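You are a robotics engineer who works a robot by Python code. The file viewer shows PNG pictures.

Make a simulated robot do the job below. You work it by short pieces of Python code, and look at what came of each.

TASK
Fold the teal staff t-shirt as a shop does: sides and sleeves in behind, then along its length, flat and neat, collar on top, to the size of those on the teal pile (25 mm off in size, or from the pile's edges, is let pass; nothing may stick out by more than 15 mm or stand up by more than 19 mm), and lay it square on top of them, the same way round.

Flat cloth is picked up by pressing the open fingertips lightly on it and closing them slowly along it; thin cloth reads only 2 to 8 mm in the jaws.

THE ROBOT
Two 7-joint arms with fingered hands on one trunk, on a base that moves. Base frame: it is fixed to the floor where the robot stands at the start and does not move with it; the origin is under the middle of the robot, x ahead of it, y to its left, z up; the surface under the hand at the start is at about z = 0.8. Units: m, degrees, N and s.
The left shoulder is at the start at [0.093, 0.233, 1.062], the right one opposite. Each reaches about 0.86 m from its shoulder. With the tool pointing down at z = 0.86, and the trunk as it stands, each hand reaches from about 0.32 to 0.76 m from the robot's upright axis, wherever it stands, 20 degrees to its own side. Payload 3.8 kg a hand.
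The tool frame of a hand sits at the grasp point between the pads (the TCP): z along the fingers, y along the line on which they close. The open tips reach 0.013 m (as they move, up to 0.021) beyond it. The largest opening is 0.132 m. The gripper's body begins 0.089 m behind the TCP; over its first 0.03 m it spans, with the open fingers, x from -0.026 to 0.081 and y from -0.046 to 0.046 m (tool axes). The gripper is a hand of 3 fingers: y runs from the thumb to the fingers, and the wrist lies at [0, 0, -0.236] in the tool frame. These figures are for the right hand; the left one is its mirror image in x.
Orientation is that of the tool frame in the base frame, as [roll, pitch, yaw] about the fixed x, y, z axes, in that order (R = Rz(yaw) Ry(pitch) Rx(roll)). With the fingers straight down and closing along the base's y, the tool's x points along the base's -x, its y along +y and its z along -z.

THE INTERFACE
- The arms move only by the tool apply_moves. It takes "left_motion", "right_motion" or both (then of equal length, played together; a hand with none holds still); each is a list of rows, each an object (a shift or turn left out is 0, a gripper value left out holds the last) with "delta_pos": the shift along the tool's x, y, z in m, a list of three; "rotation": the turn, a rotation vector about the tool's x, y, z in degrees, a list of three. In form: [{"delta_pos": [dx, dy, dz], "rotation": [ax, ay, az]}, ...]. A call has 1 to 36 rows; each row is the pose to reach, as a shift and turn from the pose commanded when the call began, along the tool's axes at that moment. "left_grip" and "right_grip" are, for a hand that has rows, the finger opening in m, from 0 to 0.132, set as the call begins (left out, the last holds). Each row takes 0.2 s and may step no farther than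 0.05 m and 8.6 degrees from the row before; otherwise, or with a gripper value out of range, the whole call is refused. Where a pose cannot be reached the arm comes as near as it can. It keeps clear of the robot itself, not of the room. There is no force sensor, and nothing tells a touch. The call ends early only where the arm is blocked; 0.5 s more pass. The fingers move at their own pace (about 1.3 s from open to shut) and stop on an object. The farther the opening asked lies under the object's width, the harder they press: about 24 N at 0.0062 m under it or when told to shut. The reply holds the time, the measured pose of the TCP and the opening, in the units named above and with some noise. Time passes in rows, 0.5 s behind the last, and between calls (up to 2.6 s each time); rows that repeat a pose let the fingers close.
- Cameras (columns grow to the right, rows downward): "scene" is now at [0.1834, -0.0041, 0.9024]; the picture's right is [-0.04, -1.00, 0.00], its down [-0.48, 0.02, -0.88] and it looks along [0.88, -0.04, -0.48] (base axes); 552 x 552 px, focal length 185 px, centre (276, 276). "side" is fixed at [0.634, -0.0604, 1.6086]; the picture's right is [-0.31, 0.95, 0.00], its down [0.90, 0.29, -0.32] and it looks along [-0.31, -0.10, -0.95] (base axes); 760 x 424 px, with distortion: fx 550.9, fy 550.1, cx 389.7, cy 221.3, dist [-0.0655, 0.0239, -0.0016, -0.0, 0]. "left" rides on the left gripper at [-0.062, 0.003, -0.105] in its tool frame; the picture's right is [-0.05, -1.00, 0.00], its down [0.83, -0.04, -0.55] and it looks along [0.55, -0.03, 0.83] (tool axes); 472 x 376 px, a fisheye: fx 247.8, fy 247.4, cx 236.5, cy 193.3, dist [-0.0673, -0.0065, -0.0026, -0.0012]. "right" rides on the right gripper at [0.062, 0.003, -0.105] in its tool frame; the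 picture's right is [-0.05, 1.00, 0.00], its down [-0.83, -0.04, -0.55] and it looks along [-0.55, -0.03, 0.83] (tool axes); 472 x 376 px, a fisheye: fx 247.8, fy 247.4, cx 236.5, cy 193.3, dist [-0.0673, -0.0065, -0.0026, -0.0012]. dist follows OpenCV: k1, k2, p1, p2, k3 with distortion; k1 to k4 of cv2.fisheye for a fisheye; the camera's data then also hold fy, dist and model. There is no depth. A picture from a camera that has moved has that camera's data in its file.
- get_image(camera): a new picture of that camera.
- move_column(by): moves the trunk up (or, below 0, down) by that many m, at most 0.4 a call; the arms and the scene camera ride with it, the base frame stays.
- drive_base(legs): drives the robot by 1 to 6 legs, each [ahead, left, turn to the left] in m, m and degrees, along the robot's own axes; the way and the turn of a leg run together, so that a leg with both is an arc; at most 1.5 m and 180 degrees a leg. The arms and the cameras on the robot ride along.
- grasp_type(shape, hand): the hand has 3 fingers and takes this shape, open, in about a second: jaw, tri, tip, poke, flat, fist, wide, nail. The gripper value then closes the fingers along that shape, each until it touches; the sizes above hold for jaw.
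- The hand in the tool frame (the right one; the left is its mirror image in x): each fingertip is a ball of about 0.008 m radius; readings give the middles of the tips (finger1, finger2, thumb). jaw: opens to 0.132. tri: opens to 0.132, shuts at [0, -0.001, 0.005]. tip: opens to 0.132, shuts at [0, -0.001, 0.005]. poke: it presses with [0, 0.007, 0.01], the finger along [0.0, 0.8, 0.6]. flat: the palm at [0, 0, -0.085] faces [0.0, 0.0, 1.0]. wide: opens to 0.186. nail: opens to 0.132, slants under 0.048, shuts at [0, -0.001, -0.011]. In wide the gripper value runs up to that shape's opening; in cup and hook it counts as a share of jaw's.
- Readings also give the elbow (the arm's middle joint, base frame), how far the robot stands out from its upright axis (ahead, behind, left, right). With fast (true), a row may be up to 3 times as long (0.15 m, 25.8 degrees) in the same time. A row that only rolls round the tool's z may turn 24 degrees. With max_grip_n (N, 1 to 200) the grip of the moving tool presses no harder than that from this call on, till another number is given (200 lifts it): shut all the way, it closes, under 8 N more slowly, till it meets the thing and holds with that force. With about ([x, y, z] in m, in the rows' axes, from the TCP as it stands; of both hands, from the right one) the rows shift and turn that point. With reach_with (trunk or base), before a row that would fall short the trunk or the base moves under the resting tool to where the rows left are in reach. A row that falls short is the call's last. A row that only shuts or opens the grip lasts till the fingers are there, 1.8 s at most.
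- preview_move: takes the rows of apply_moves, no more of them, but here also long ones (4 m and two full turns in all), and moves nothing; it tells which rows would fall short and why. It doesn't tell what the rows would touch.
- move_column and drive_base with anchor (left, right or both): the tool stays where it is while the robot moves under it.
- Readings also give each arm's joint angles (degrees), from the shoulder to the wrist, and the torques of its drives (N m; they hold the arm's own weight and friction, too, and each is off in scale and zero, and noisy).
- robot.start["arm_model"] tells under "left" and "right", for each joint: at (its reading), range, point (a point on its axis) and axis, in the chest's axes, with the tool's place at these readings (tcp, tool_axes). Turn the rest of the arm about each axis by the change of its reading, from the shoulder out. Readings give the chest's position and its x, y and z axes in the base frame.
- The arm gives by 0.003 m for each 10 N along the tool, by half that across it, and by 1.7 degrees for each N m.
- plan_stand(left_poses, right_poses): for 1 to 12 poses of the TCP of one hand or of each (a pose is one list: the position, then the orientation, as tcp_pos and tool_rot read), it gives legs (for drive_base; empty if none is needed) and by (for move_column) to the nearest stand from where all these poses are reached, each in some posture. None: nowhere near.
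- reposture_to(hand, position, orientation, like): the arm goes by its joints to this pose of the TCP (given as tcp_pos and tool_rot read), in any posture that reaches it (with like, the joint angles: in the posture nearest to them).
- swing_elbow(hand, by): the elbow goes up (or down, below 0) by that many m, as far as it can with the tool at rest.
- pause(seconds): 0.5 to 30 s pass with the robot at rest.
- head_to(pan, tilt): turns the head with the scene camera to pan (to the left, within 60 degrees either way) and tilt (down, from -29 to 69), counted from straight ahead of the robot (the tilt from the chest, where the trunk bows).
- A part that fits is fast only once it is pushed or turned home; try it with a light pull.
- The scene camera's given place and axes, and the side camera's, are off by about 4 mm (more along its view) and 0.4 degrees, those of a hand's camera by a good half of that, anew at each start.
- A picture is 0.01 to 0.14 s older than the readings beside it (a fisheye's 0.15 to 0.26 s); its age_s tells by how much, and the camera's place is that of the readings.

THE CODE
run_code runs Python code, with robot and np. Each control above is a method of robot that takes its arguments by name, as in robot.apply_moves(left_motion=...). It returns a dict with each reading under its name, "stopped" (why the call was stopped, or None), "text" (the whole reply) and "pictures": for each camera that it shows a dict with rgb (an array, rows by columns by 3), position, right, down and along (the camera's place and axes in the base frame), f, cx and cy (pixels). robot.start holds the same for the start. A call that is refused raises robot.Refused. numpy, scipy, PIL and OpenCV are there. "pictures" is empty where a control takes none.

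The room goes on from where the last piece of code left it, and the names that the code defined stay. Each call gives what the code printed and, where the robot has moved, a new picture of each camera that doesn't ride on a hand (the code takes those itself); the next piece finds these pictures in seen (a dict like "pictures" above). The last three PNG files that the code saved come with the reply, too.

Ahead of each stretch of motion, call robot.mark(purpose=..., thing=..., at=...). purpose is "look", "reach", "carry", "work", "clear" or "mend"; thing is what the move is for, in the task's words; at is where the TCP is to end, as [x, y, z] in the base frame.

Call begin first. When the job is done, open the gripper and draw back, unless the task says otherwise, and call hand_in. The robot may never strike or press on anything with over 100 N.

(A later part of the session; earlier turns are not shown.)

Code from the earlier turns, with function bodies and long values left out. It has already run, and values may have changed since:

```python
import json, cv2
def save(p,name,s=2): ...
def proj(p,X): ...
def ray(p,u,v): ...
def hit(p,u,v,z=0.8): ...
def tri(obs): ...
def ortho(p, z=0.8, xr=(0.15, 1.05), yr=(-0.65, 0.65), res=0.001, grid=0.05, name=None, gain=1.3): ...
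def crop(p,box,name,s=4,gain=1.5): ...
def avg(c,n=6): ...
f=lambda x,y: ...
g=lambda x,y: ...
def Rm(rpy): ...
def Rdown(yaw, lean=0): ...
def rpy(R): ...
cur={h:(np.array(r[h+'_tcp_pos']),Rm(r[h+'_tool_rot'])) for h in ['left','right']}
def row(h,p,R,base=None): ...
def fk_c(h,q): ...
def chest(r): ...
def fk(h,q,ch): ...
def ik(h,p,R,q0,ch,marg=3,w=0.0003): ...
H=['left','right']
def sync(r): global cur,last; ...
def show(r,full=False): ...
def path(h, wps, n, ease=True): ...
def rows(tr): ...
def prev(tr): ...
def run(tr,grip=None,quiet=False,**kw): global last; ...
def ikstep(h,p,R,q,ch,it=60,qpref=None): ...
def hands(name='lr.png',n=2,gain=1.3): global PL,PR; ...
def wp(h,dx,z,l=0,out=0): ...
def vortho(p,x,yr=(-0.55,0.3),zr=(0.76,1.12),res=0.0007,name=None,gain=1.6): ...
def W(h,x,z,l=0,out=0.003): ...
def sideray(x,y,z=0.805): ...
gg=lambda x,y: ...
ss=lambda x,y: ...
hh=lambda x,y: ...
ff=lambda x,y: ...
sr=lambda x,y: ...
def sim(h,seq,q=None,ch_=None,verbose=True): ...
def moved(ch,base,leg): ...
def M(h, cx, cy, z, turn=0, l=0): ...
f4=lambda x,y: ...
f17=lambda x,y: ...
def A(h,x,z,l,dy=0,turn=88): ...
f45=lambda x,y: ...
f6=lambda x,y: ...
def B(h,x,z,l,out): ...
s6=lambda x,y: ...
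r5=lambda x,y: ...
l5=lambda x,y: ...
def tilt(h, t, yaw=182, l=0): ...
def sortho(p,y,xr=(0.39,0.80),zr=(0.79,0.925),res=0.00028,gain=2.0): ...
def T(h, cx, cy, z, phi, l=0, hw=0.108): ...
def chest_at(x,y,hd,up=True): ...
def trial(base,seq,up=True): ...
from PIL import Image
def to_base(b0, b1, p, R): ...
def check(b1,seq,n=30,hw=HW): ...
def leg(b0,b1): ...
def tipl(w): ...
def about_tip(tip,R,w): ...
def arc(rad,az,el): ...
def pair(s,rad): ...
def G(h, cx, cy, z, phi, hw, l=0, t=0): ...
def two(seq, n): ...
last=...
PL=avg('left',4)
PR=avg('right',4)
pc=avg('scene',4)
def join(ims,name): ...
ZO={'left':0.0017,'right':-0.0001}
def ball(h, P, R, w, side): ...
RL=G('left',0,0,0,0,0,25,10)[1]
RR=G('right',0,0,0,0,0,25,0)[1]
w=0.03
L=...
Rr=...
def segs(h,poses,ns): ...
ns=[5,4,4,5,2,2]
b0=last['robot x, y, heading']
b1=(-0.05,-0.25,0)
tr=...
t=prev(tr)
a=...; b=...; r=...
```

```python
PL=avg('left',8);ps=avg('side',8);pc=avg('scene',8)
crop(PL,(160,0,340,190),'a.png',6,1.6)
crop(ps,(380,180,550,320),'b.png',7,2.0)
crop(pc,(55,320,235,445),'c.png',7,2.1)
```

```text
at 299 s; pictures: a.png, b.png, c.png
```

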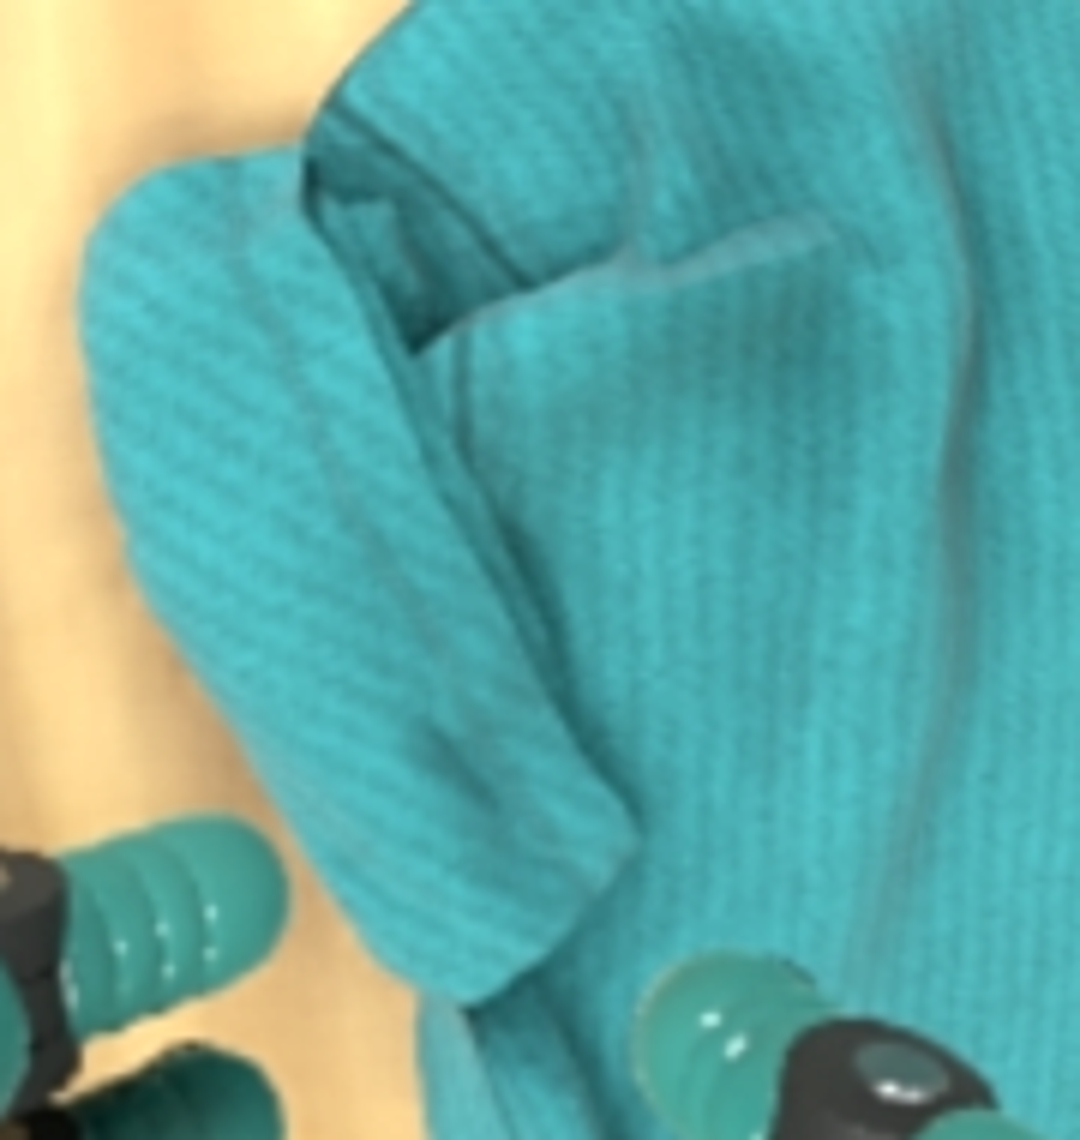

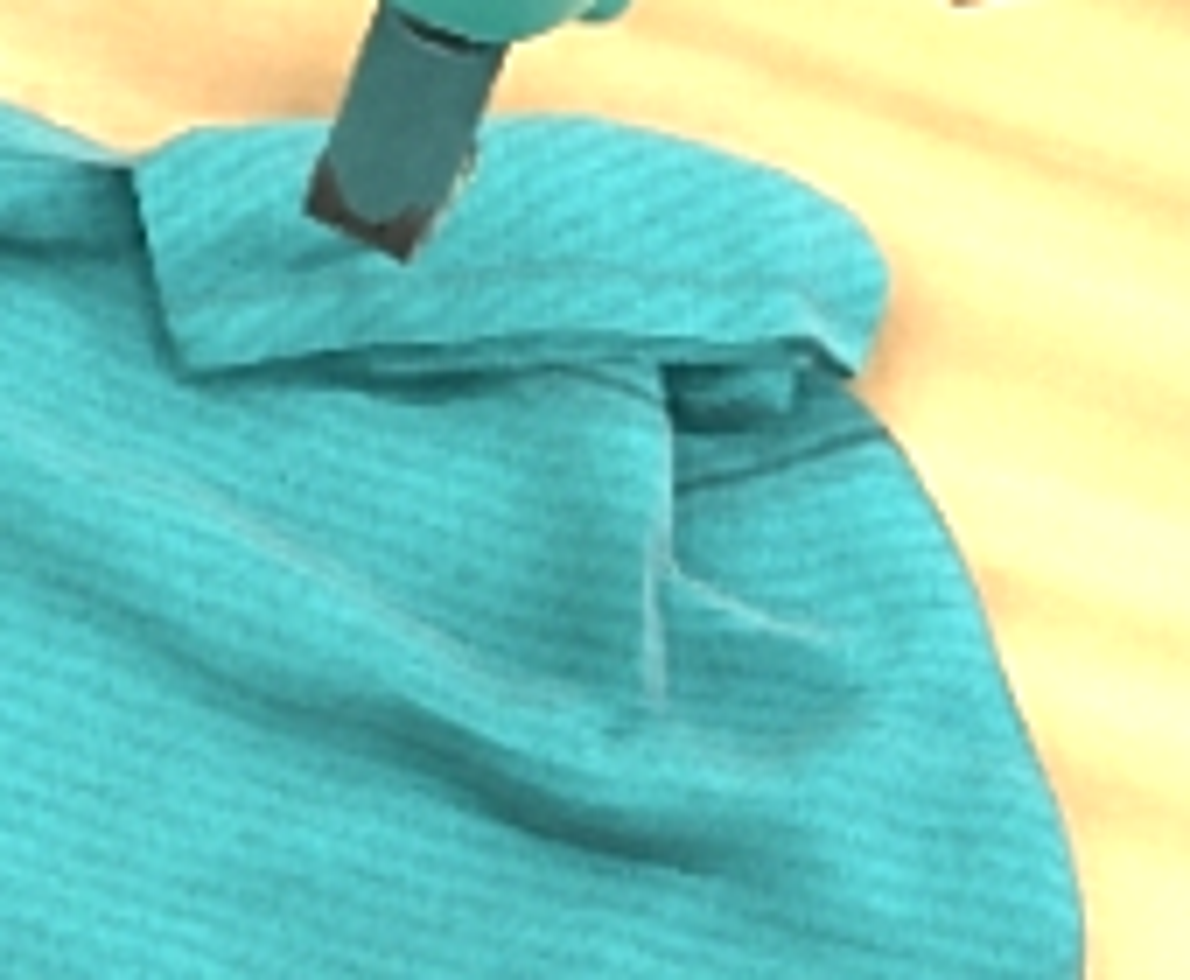

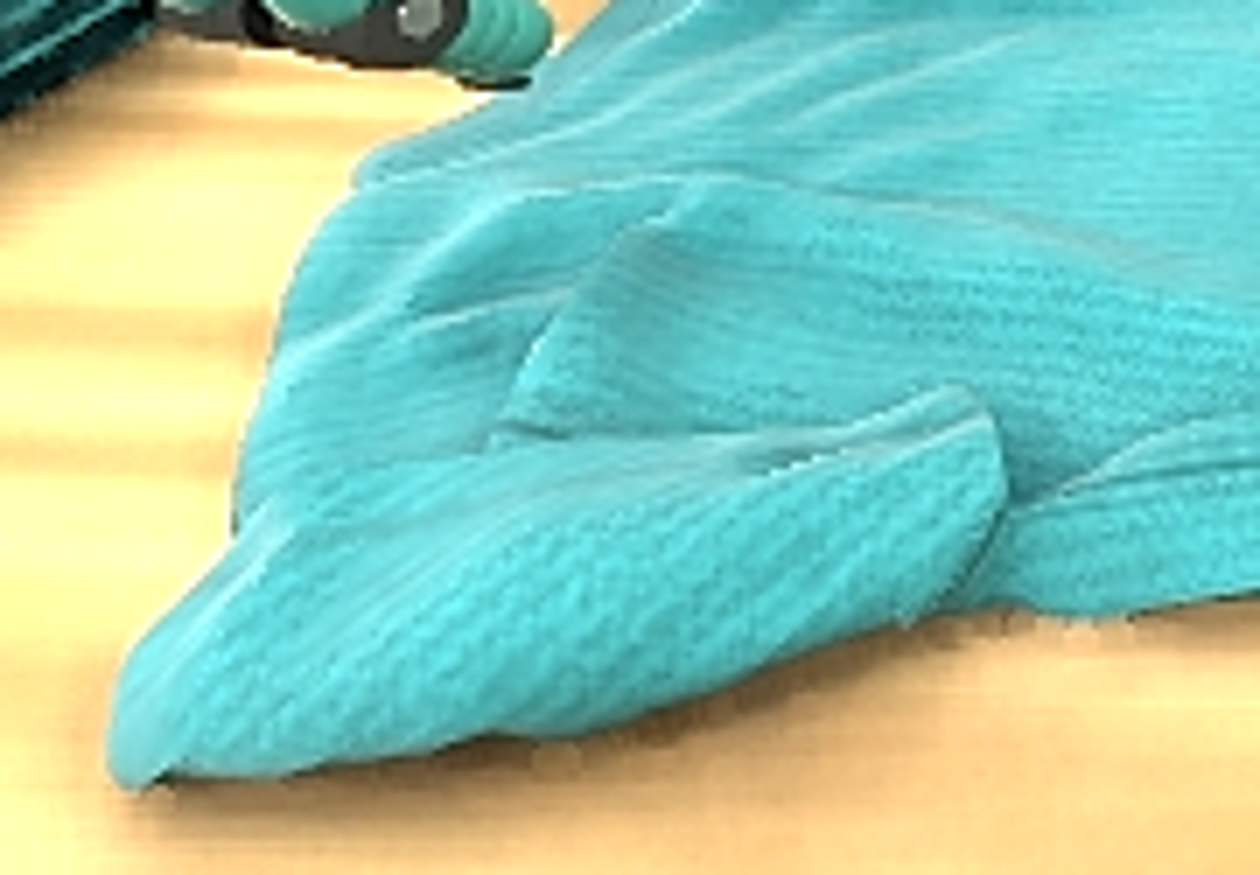

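```python
RL=Rdown(178,15); RR=Rdown(0,-15); w=0.03
L=[(0.388,-0.04,0.86),(0.385,-0.04,0.820),(0.33,-0.035,0.818),(0.235,-0.035,0.815),(0.235,-0.035,0.85),(0.26,-0.04,0.90)]
Rr=[(0.456,-0.505,0.85),(0.453,-0.505,0.8135),(0.38,-0.505,0.8135),(0.262,-0.505,0.8125),(0.26,-0.508,0.85),(0.30,-0.52,0.89)]
ns=[4,4,5,7,2,3]
tr={'left':segs('left',[ball('left',P,RL,w,-1) for P in L],ns),'right':segs('right',[ball('right',P,RR,w,1) for P in Rr],ns)}
t=prev(tr)
if 'every row' in t:
    r=run(tr)
    hands()
    ps=avg('side',3); ortho(ps,0.806,(0.15,0.8),(-0.62,0.2),0.0007,name='o.png')
```

```text
every row is in reach
t 304.4 stopped None base [-0.0555, -0.2504, 0.1] chest [-0.069, -0.2518, 1.1832]
  left [0.2381, -0.0387, 0.9128] [164.9, 0.1, -92.0] w 0.0295 err [-0.5  0.6  0.2]
     q [85.9, 71.3, -86.3, 126.5, -78.9, 78.7, 67.9] tq [11.84, 5.6, 4.61, 1.02, 0.18, 0.27, 0.0] tips [[-0.0128, 0.0234, 0.0048], [0.0124, 0.0232, 0.0051], [-0.0005, -0.0245, 0.0032]]
  right [0.2783, -0.519, 0.9019] [-165.0, -0.2, 90.0] w 0.0304 err [-0.3  1.   1.1]
     q [106.9, 73.3, -117.6, 117.2, -70.1, 64.1, -128.9] tq [10.65, 2.7, 6.73, -0.65, 0.21, 0.37, -0.03] tips [[0.0124, 0.0228, 0.005], [-0.012, 0.0229, 0.0049], [-0.0001, -0.0237, 0.0035]]
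at 305 s; pictures: scene, side, lr.png, o.png
```

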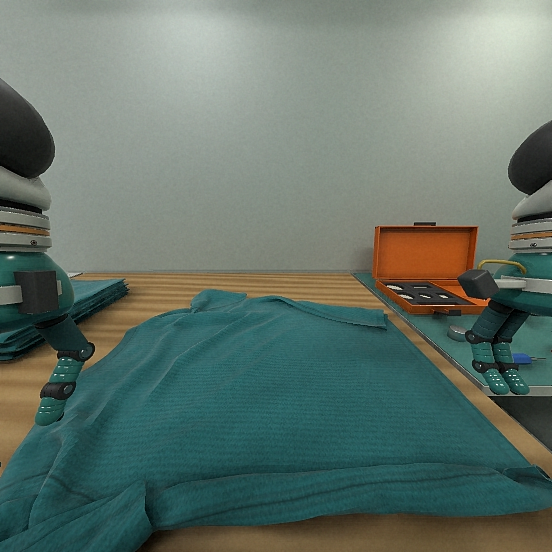

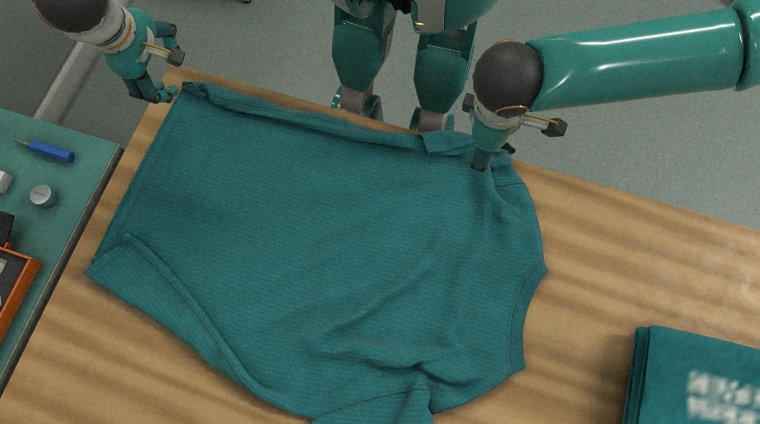

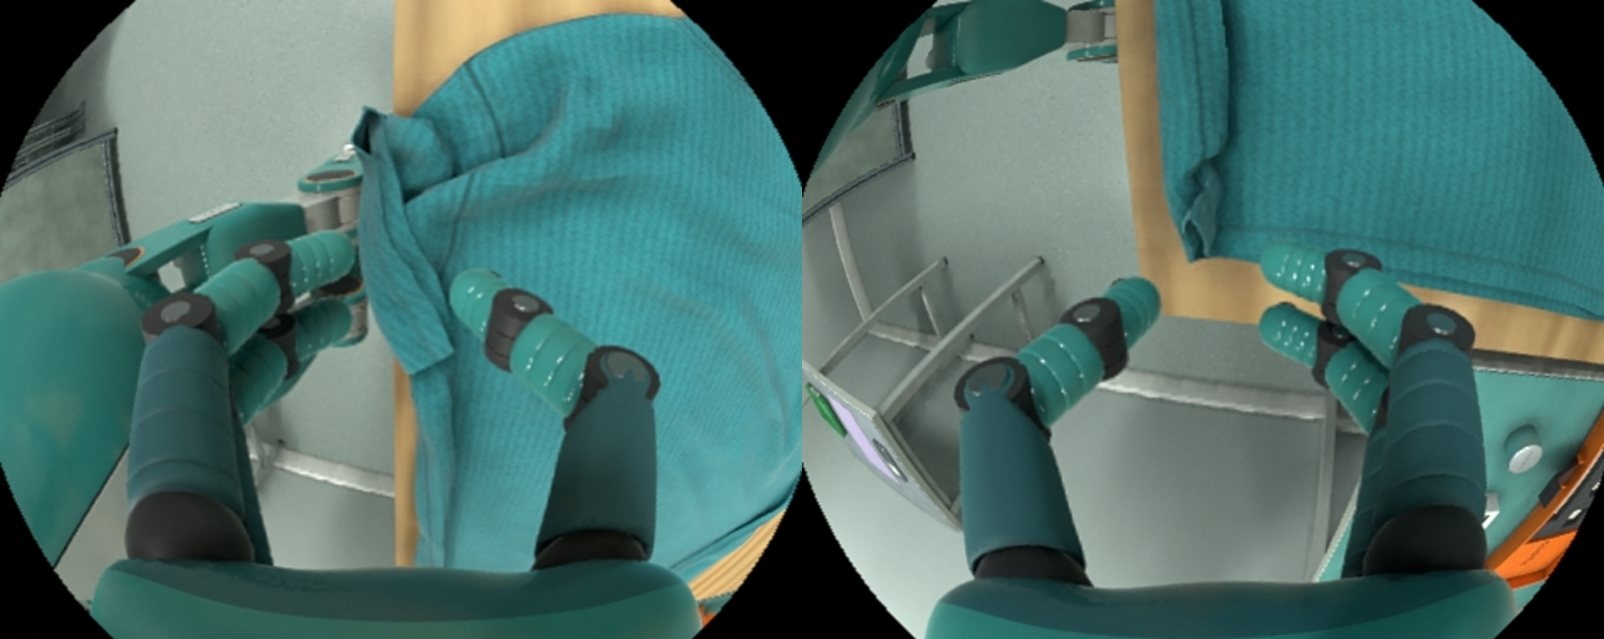

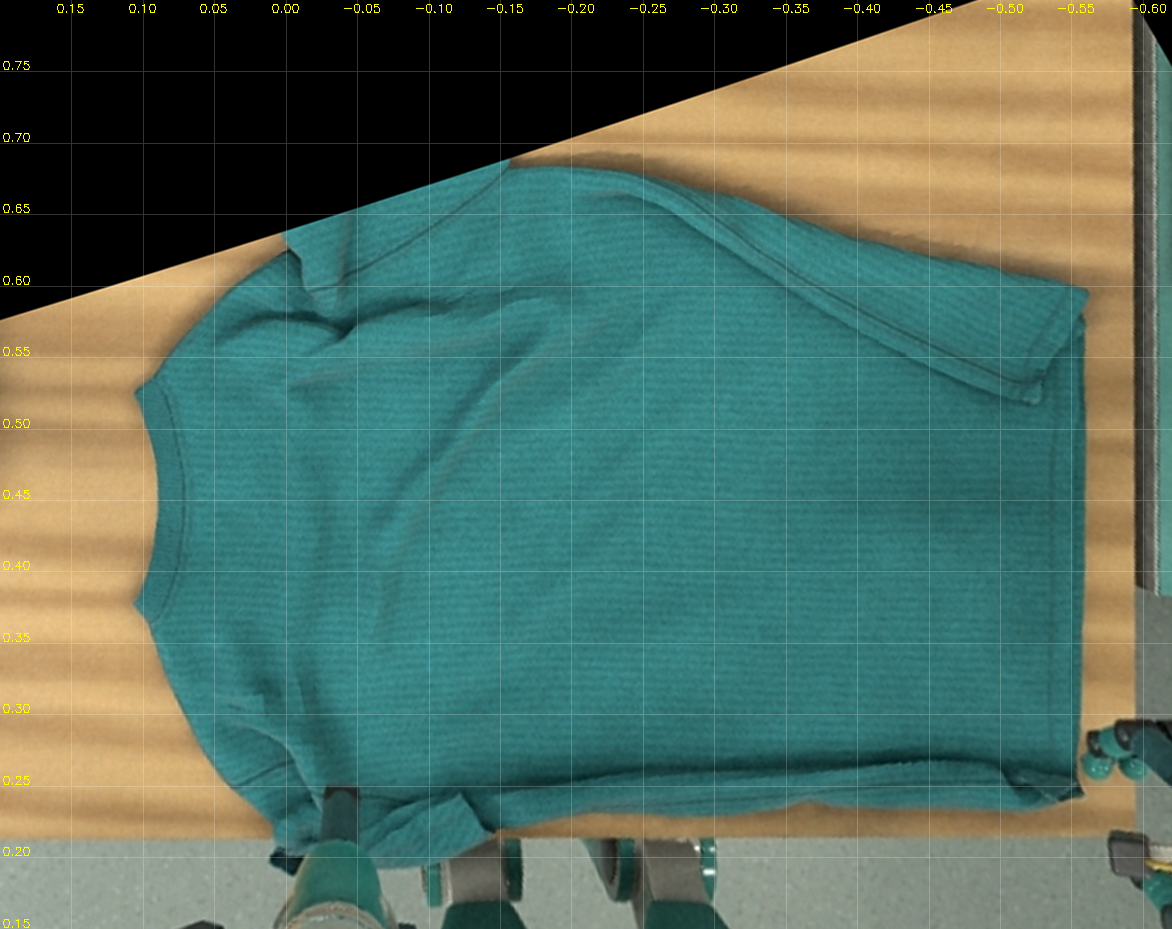

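```python
PL=avg('left',8);PR=avg('right',8);ps=avg('side',8);pc=avg('scene',8)
a=np.clip(cv2.resize(PL['rgb'][40:240,180:320].astype(np.float32),None,fx=5,fy=5,interpolation=cv2.INTER_CUBIC)*1.6,0,255).astype(np.uint8)
b=np.clip(cv2.resize(PR['rgb'][0:200,180:320].astype(np.float32),None,fx=5,fy=5,interpolation=cv2.INTER_CUBIC)*1.6,0,255).astype(np.uint8)
join([a,b],'a.png')
a=np.clip(cv2.resize(ps['rgb'][110:210,410:540].astype(np.float32),None,fx=6,fy=6,interpolation=cv2.INTER_CUBIC)*2,0,255).astype(np.uint8)
b=np.clip(cv2.resize(ps['rgb'][60:160,150:280].astype(np.float32),None,fx=6,fy=6,interpolation=cv2.INTER_CUBIC)*2,0,255).astype(np.uint8)
join([a,b],'b.png')
crop(pc,(0,400,552,552),'c.png',3,2.1)
```

```text
at 305 s; pictures: a.png, b.png, c.png
```

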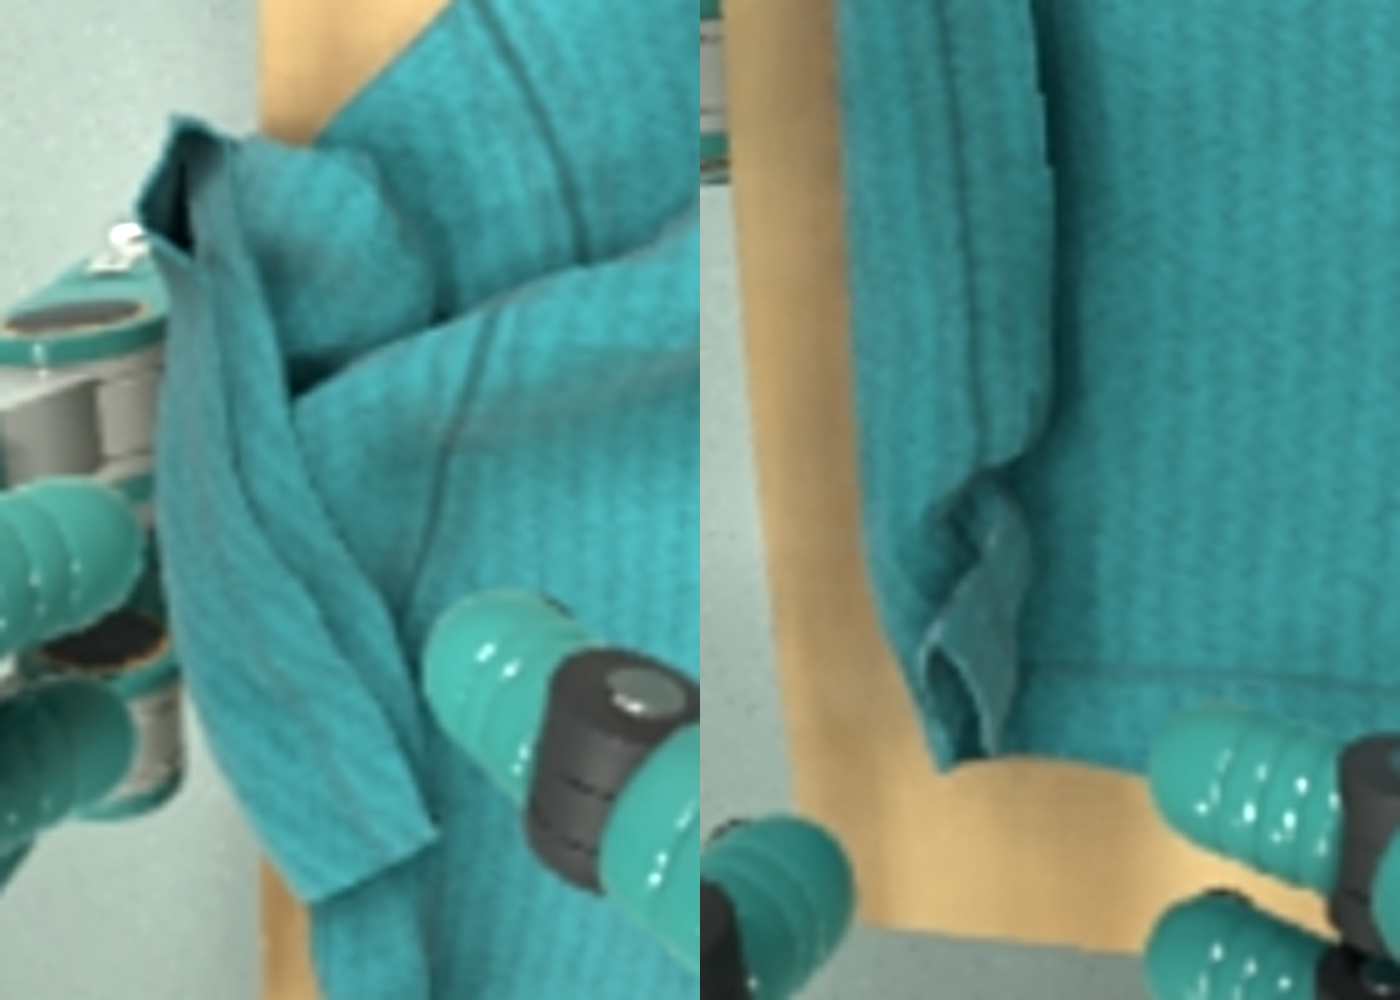

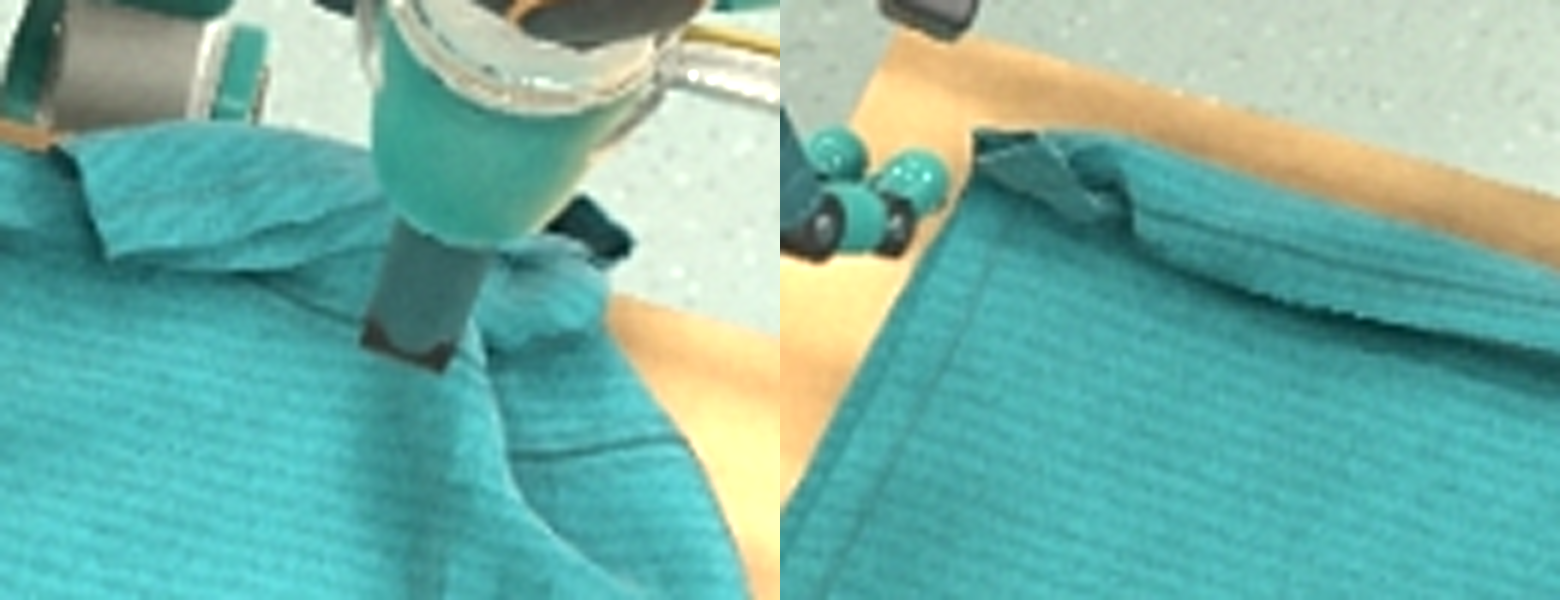

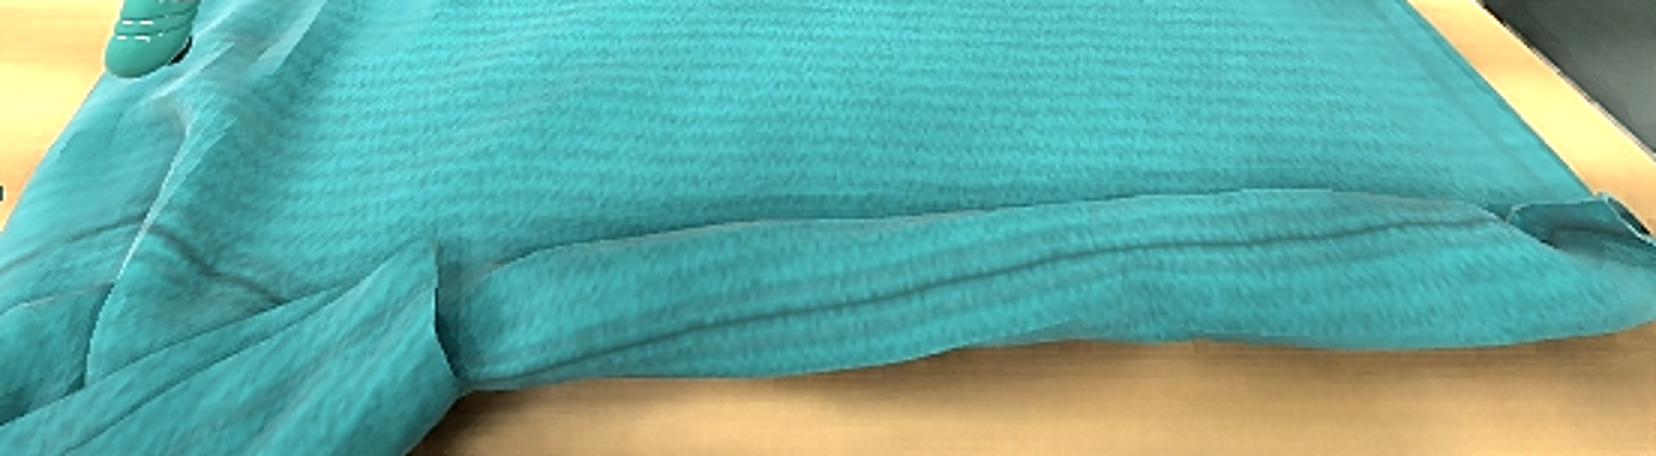

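```python
print('cuff top',tri([(PL,215,64),(ps,515.3,150.8)]))
print('cuff top b',tri([(PL,180+138/5,40+205/5),(ps,410+585/6,110+197/6)]))
print('cuff low',tri([(PL,180+438/5,40+835/5),(ps,410+108/6,110+262/6),(pc,435/3,400+243/3)]))
print('hem corner',tri([(PR,225,130),(ps,191.7,82.8),(pc,1605/3,400+195/3)]))
print('hem base',tri([(PR,180+245/5,772/5),(ps,150+195/6,60+130/6)]))
print('kink',tri([(PR,180+300/5,468/5),(ps,150+345/6,60+180/6)]))
for z in (0.80,0.82,0.84): print(z,hit(PL,215,64,z),hit(PL,180+200/5,40+300/5,z),hit(PL,180+260/5,40+260/5,z),hit(PR,180+350/5,380/5,z),hit(PR,180+155/5,380/5,z))
print(hit(PL,180+260/5,40+50/5,0.8),hit(PR,180+60/5,400/5,0.8))
```

```text
cuff top (array([0.178, 0.013, 0.773]), [0.0025, 0.0025])
cuff top b (array([ 0.178, -0.004,  0.792]), [0.0024, 0.0024])
cuff low (array([ 0.252, -0.118,  0.822]), [0.0064, 0.003, 0.0041])
hem corner (array([ 0.259, -0.513,  0.845]), [0.0041, 0.0048, 0.0043])
hem base (array([ 0.253, -0.542,  0.827]), [0.0029, 0.0029])
kink (array([ 0.268, -0.484,  0.851]), [0.0004, 0.0004])
0.8 [0.187 0.013 0.8  ] [ 0.191 -0.022  0.8  ] [ 0.203 -0.014  0.8  ] [ 0.265 -0.478  0.8  ] [ 0.231 -0.477  0.8  ]
0.82 [0.194 0.014 0.82 ] [ 0.198 -0.018  0.82 ] [ 0.208 -0.011  0.82 ] [ 0.269 -0.476  0.82 ] [ 0.238 -0.475  0.82 ]
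0.84 [0.201 0.014 0.84 ] [ 0.205 -0.014  0.84 ] [ 0.214 -0.007  0.84 ] [ 0.273 -0.474  0.84 ] [ 0.246 -0.473  0.84 ]
[0.202 0.026 0.8  ] [ 0.212 -0.48   0.8  ]
at 305 s; pictures: none, as the robot has not moved
```

```python
PL0,PR0=PL,PR
robot.mark(purpose='mend',thing='teal staff t-shirt (take the near cuff and hem corner)',at=[0.196,-0.012,0.82])
tr={'left':path('left',[((0.196,-0.012,0.872),Rdown(192))],6),'right':path('right',[((0.253,-0.515,0.872),Rdown(-5))],6)}
t=prev(tr)
if 'every row' in t:
    r=run(tr)
    hands(n=4)
    a=np.clip(cv2.resize(PL['rgb'][40:240,170:310].astype(np.float32),None,fx=5,fy=5,interpolation=cv2.INTER_CUBIC)*1.6,0,255).astype(np.uint8)
    b=np.clip(cv2.resize(PR['rgb'][40:240,170:310].astype(np.float32),None,fx=5,fy=5,interpolation=cv2.INTER_CUBIC)*1.6,0,255).astype(np.uint8)
    join([a,b],'a.png')
```

```text
every row is in reach
t 307.6 stopped None base [-0.0555, -0.2504, 0.1] chest [-0.0695, -0.2519, 1.1833]
  left [0.1971, -0.011, 0.8714] [180.0, 0.1, -77.9] w 0.0294 err [ 1.1  1.  -0.6]
     q [23.1, 53.0, -23.4, 143.7, -115.9, 115.0, 79.1] tq [7.06, 7.83, 2.91, 3.31, 0.06, 0.19, -0.01] tips [[-0.0128, 0.0234, 0.0048], [0.0124, 0.0232, 0.0051], [-0.0005, -0.0245, 0.0032]]
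  right [0.2529, -0.5143, 0.8717] [179.9, -0.2, 85.2] w 0.0304 err [-0.1  0.7 -0.3]
     q [106.7, 77.6, -123.8, 134.4, -100.0, 52.0, -100.0] tq [9.33, 2.32, 5.57, 0.31, 0.07, 0.21, -0.06] tips [[0.0124, 0.0228, 0.005], [-0.012, 0.0229, 0.0049], [-0.0001, -0.0237, 0.0035]]
at 308 s; pictures: scene, side, lr.png, a.png
```

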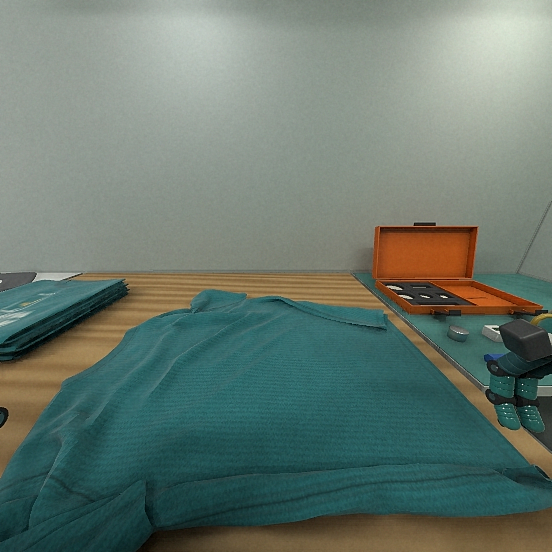

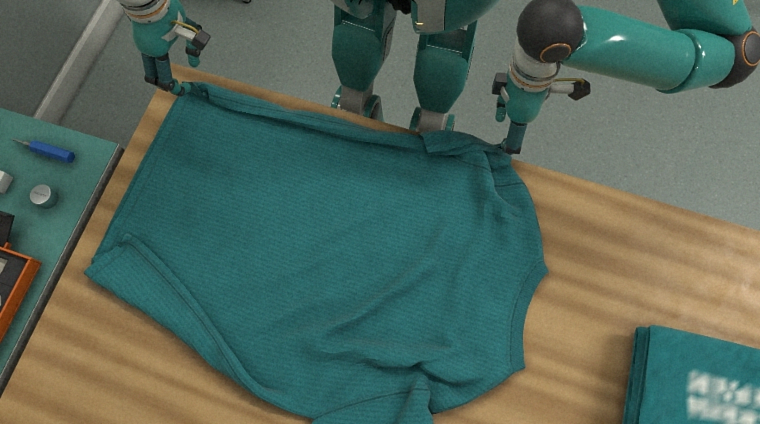

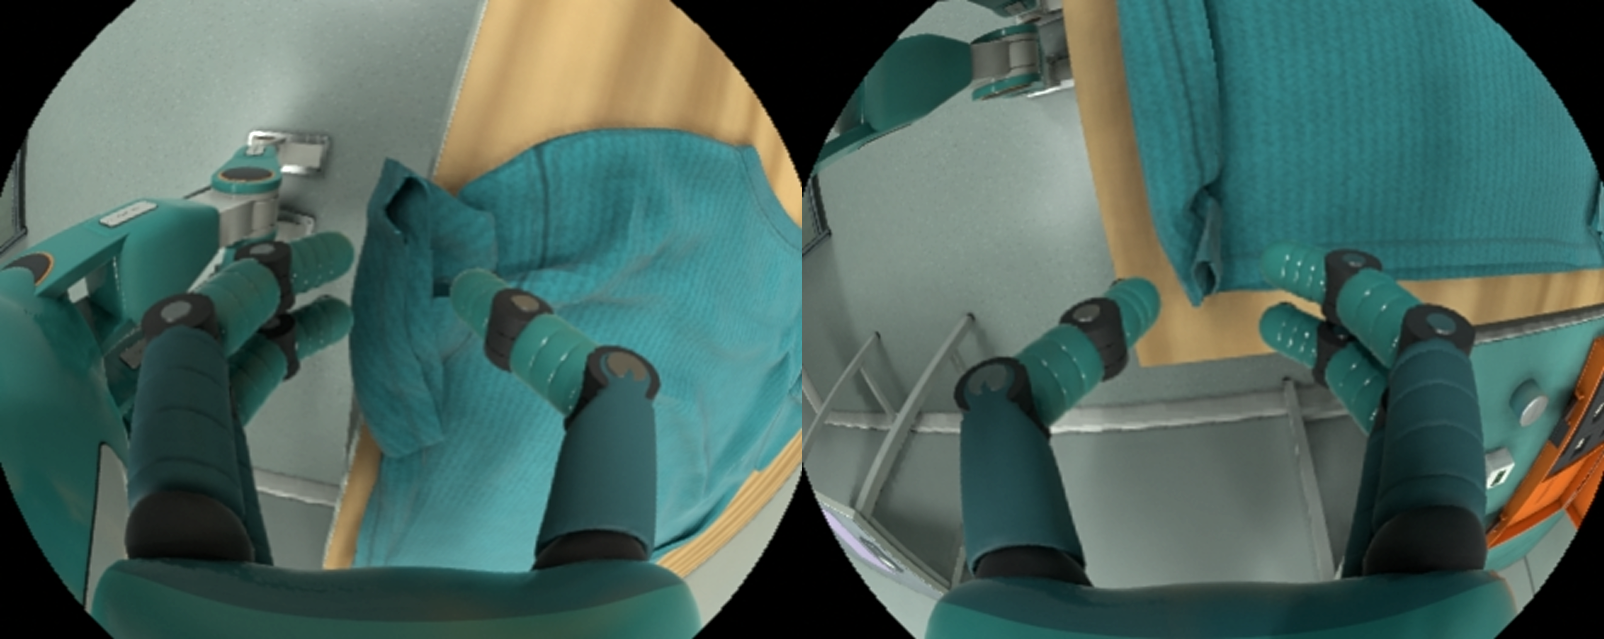

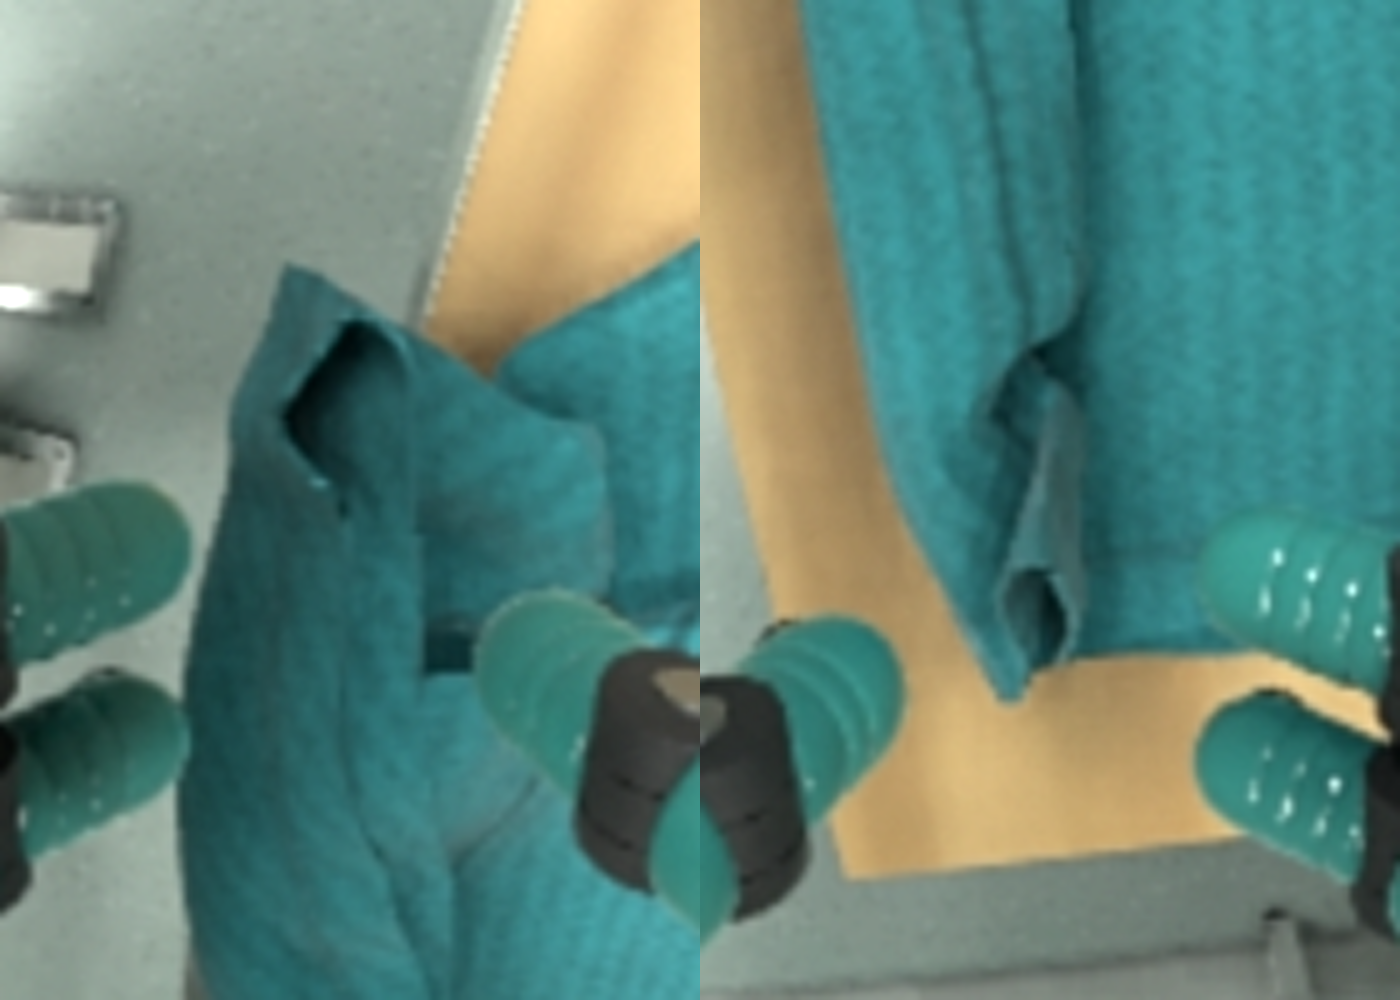

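```python
def uv0(x,y,r=False): return (180+(x-(700 if r else 0))/5-0.5,(0 if r else 40)+y/5-0.5)
def uv1(x,y,r=False): return (170+(x-(700 if r else 0))/5-0.5,40+y/5-0.5)
for n,a,b in [('diamond top',(178,120),(355,320)),('diamond left',(138,205),(283,415)),('diamond bottom',(192,258),(345,515)),('cuff low',(438,835),(452,(443/1.7-40)*5)),('lump',(365,155),(595,425))]:
    print(n,tri([(PL0,*uv0(*a)),(PL,*uv1(*b))]))
for n,a,b in [('tab top',(925,650),(1020,572)),('tab base',(945,772),(1010,700)),('tab in',(993,755),(1068,658)),('kink',(990,470),(1035,348))]:
    print(n,tri([(PR0,*uv0(*a,True)),(PR,*uv1(*b,True))]))
print('edge',hit(PL,*uv1(440,280),0.8), 'corner',hit(PR,*uv1(848,878,True),0.8))
```

```text
diamond top (array([0.192, 0.014, 0.814]), [0.0006, 0.0006])
diamond left (array([ 0.186, -0.001,  0.817]), [0.0008, 0.0008])
diamond bottom (array([ 0.197, -0.01 ,  0.823]), [0.0001, 0.0001])
cuff low (array([ 0.246, -0.112,  0.827]), [0.0003, 0.0003])
lump (array([0.225, 0.01 , 0.821]), [0.0013, 0.0013])
tab top (array([ 0.25 , -0.516,  0.832]), [0.0001, 0.0001])
tab base (array([ 0.244, -0.548,  0.808]), [0.0003, 0.0003])
tab in (array([ 0.254, -0.544,  0.808]), [0.0007, 0.0007])
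kink (array([ 0.256, -0.493,  0.809]), [0.0005, 0.0005])
edge [0.203 0.021 0.8  ] corner [ 0.208 -0.587  0.8  ]
at 308 s; pictures: none, as the robot has not moved
```

```python
tr={'left':path('left',[((0.1955,-0.014,0.8205),Rdown(192))],6),'right':path('right',[((0.250,-0.523,0.8225),Rdown(-5))],6)}
t=prev(tr)
if 'every row' in t:
    r=run(tr,grip={'left':0.02,'right':0.022})
    hands('lr0.png')
    r=run({h:[cur[h]]*4 for h in H},grip=0,max_grip_n=7.5)
    hands()
```

```text
every row is in reach
t 309.2 stopped None base [-0.0555, -0.2504, 0.1] chest [-0.0691, -0.2519, 1.183]
  left [0.1953, -0.0135, 0.8213] [180.0, 0.1, -77.9] w 0.0208 err [-0.2  0.5  0.8]
     q [23.0, 58.6, -35.9, 140.2, -122.9, 101.8, 79.3] tq [5.68, 7.9, 2.98, 3.39, 0.01, 0.06, -0.12] tips [[-0.0113, 0.0178, 0.0052], [0.0123, 0.0179, 0.0047], [-0.0003, -0.0191, 0.0042]]
  right [0.2502, -0.5227, 0.8237] [179.8, -0.2, 85.2] w 0.0217 err [0.2 0.3 1.2]
     q [99.5, 74.3, -125.2, 131.2, -108.6, 47.8, -96.2] tq [8.75, 2.14, 4.82, 0.15, 0.12, 0.02, -0.11] tips [[0.0111, 0.0187, 0.0049], [-0.012, 0.0188, 0.0066], [0.0004, -0.0212, 0.0036]]
t 311.2 stopped None base [-0.0555, -0.2504, 0.1] chest [-0.0691, -0.2519, 1.1829]
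  left [0.1949, -0.0134, 0.821] [179.9, 0.1, -77.9] w 0.0 err [-0.6  0.6  0.5]
     q [23.0, 58.6, -35.8, 140.2, -122.8, 101.9, 79.2] tq [6.15, 7.75, 3.41, 3.68, 0.05, 0.13, -0.03] tips [[-0.0118, 0.0031, 0.0071], [0.0122, 0.0041, 0.006], [0.0002, -0.005, 0.0051]]
  right [0.2499, -0.5226, 0.8229] [179.9, -0.2, 85.2] w 0.0 err [-0.1  0.4  0.4]
     q [99.4, 74.3, -125.2, 131.2, -108.7, 47.8, -96.1] tq [8.96, 2.65, 5.0, 0.49, 0.05, 0.16, -0.03] tips [[0.0124, 0.0061, 0.0072], [-0.012, 0.0067, 0.0069], [0.0002, -0.0094, 0.0066]]
at 311 s; pictures: scene, side, lr0.png, lr.png
```

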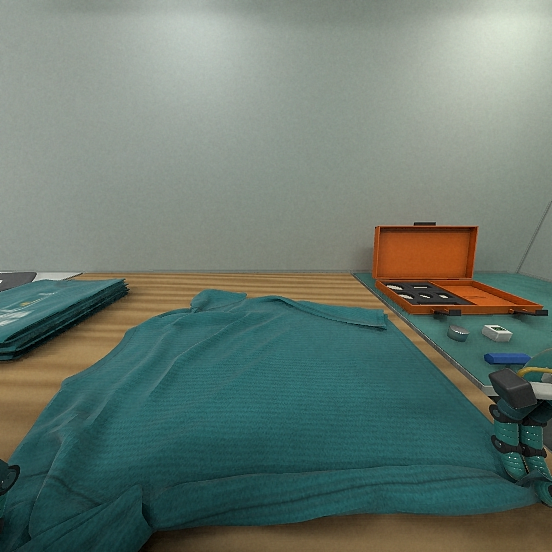

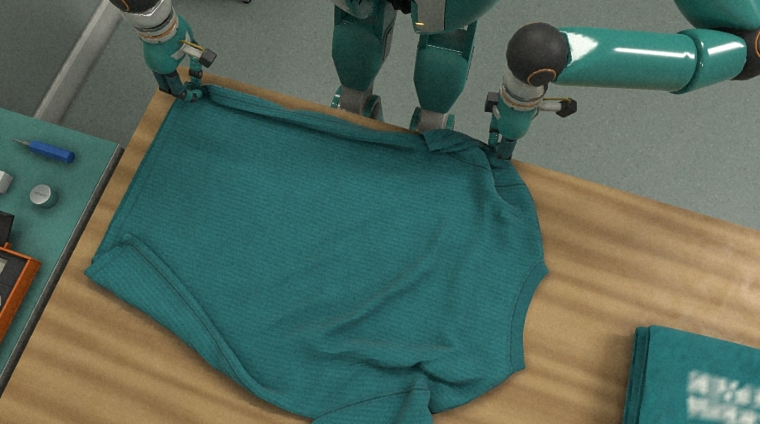

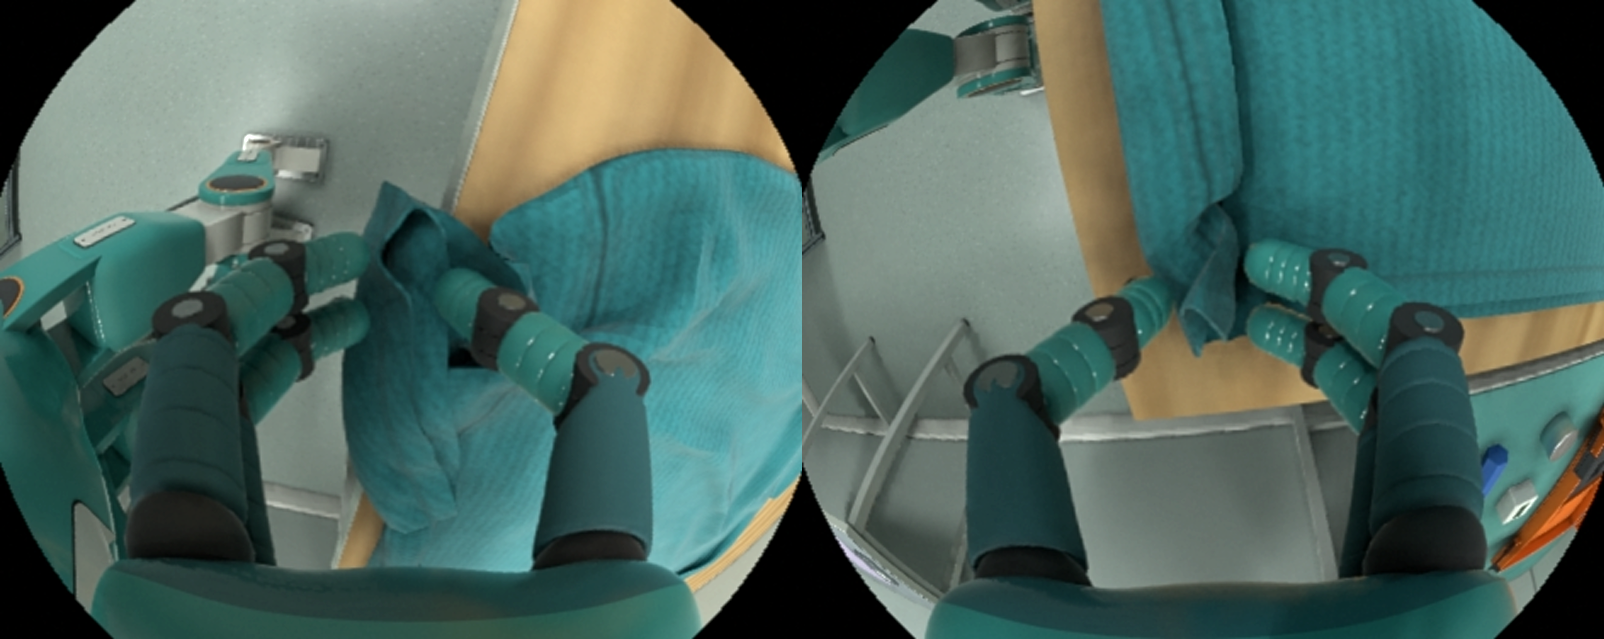

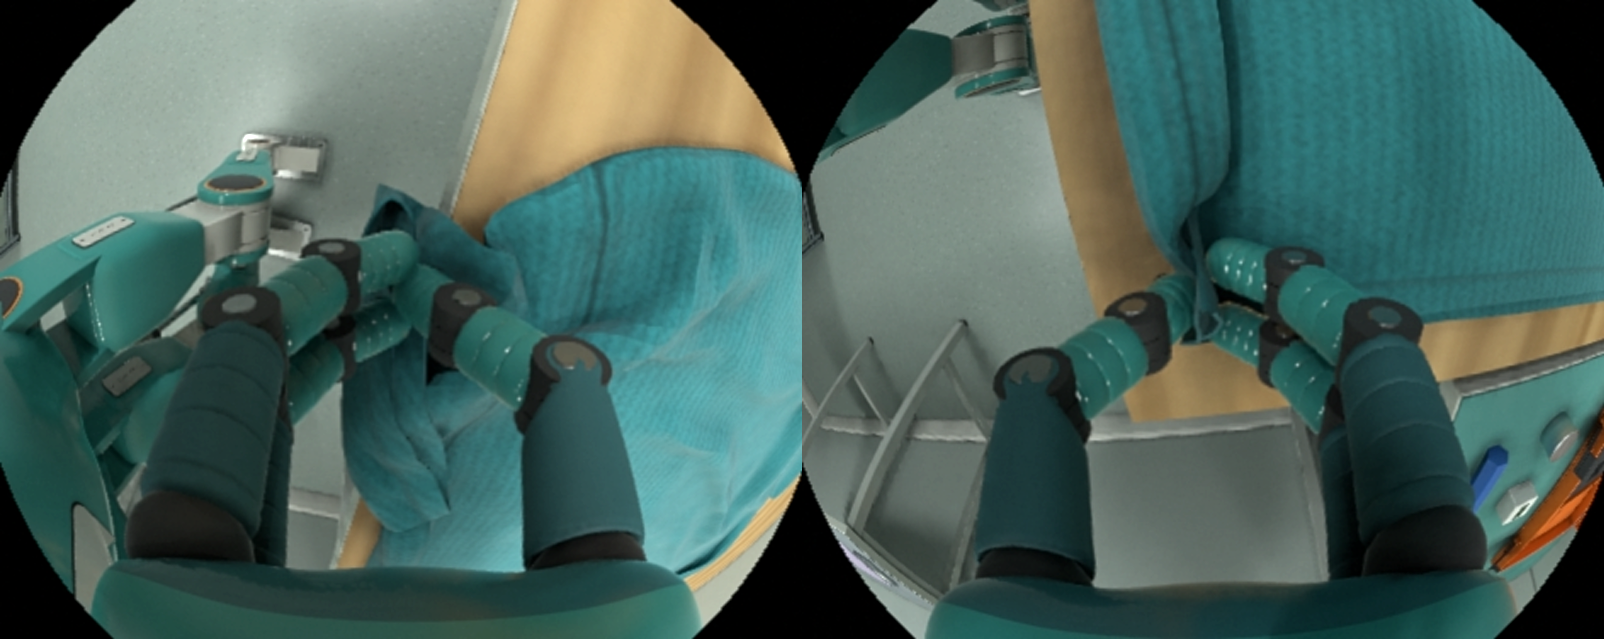

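```python
tr={'left':path('left',[((0.195,-0.022,0.845),Rdown(195,-8)),((0.196,-0.035,0.85),Rdown(197,-15))],5)}
r=run(tr,grip=0.042)
PL=avg('left',4); crop(PL,(150,40,340,300),'a.png',4,1.7)
ortho(PL,0.82,(0.14,0.30),(-0.14,0.06),0.00025,0.01,gain=1.7,name='o2.png')
```

```text
t 314.2 stopped None base [-0.0555, -0.2503, 0.1] chest [-0.0682, -0.2517, 1.1825]
  left [0.196, -0.0176, 0.8326] [-176.0, 0.0, -76.3] w 0.042 err [  0.   17.4 -17.4]
     q [15.6, 46.5, -25.4, 143.8, -132.6, 115.0, 73.9] tq [5.37, 6.48, 2.27, 3.6, -0.18, 0.24, -0.02] tips [[-0.0121, 0.0289, 0.0065], [0.0115, 0.0285, 0.0056], [-0.0002, -0.0294, 0.0048]]
  right [0.2501, -0.5225, 0.823] [179.9, -0.2, 85.2] w 0.0 err [0.1 0.5 0.5]
     q [99.6, 74.4, -125.2, 131.3, -108.8, 47.9, -96.0] tq [8.93, 2.51, 5.01, 0.19, 0.08, 0.12, -0.08] tips [[0.0124, 0.0061, 0.0072], [-0.012, 0.0067, 0.0069], [0.0003, -0.0099, 0.0054]]
time: 314.2
left_tcp_pos: [0.196, -0.0176, 0.8326]
left_tool_rot: [-176.0, 0.0, -76.3]
left_grip_width: 0.042
left_shape: jaw
left_fingertips: [[-0.0121, 0.0289, 0.0065], [0.0115, 0.0285, 0.0056], [-0.0002, -0.0294, 0.0048]]
left_joint angles: [15.6, 46.5, -25.4, 143.8, -132.6, 115.0, 73.9]
left_joint torques: [5.37, 6.48, 2.27, 3.6, -0.18, 0.24, -0.02]
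left_elbow: [0.0299, 0.211, 0.954]
left hand out of reach, approached as far as the arm can: row 3 (row 3: joint 4, 6 at its end (1 is at the shoulder); short by 0.012 m and 4.0 degrees)
right_tcp_pos: [0.2501, -0.5225, 0.823]
right_tool_rot: [179.9, -0.2, 85.2]
right_grip_width: 0.0
right_shape: jaw
right_fingertips: [[0.0124, 0.0061, 0.0072], [-0.012, 0.0067, 0.0069], [0.0003, -0.0099, 0.0054]]
right_joint angles: [99.6, 74.4, -125.2, 131.3, -108.8, 47.9, -96.0]
right_joint torques: [8.93, 2.51, 5.01, 0.19, 0.08, 0.12, -0.08]
right_elbow: [0.1809, -0.7291, 1.2649]
left joints allow a turn about the tool's z of: [250.0, -90.0]
trunk travel left (down, up): [-0.48, 0.001]
robot x, y, heading: [-0.0555, -0.2503, 0.1]
stands out: [0.35, 0.28, 0.54, 0.55]
chest position: [-0.0682, -0.2517, 1.1825]
chest axes: [[0.9917, 0.0031, -0.1282], [-0.0032, 1.0, -0.0001], [0.1282, 0.0005, 0.9918]]
head pan, tilt: [0.0, 20.0]
at 314 s; pictures: scene, side, a.png, o2.png
```

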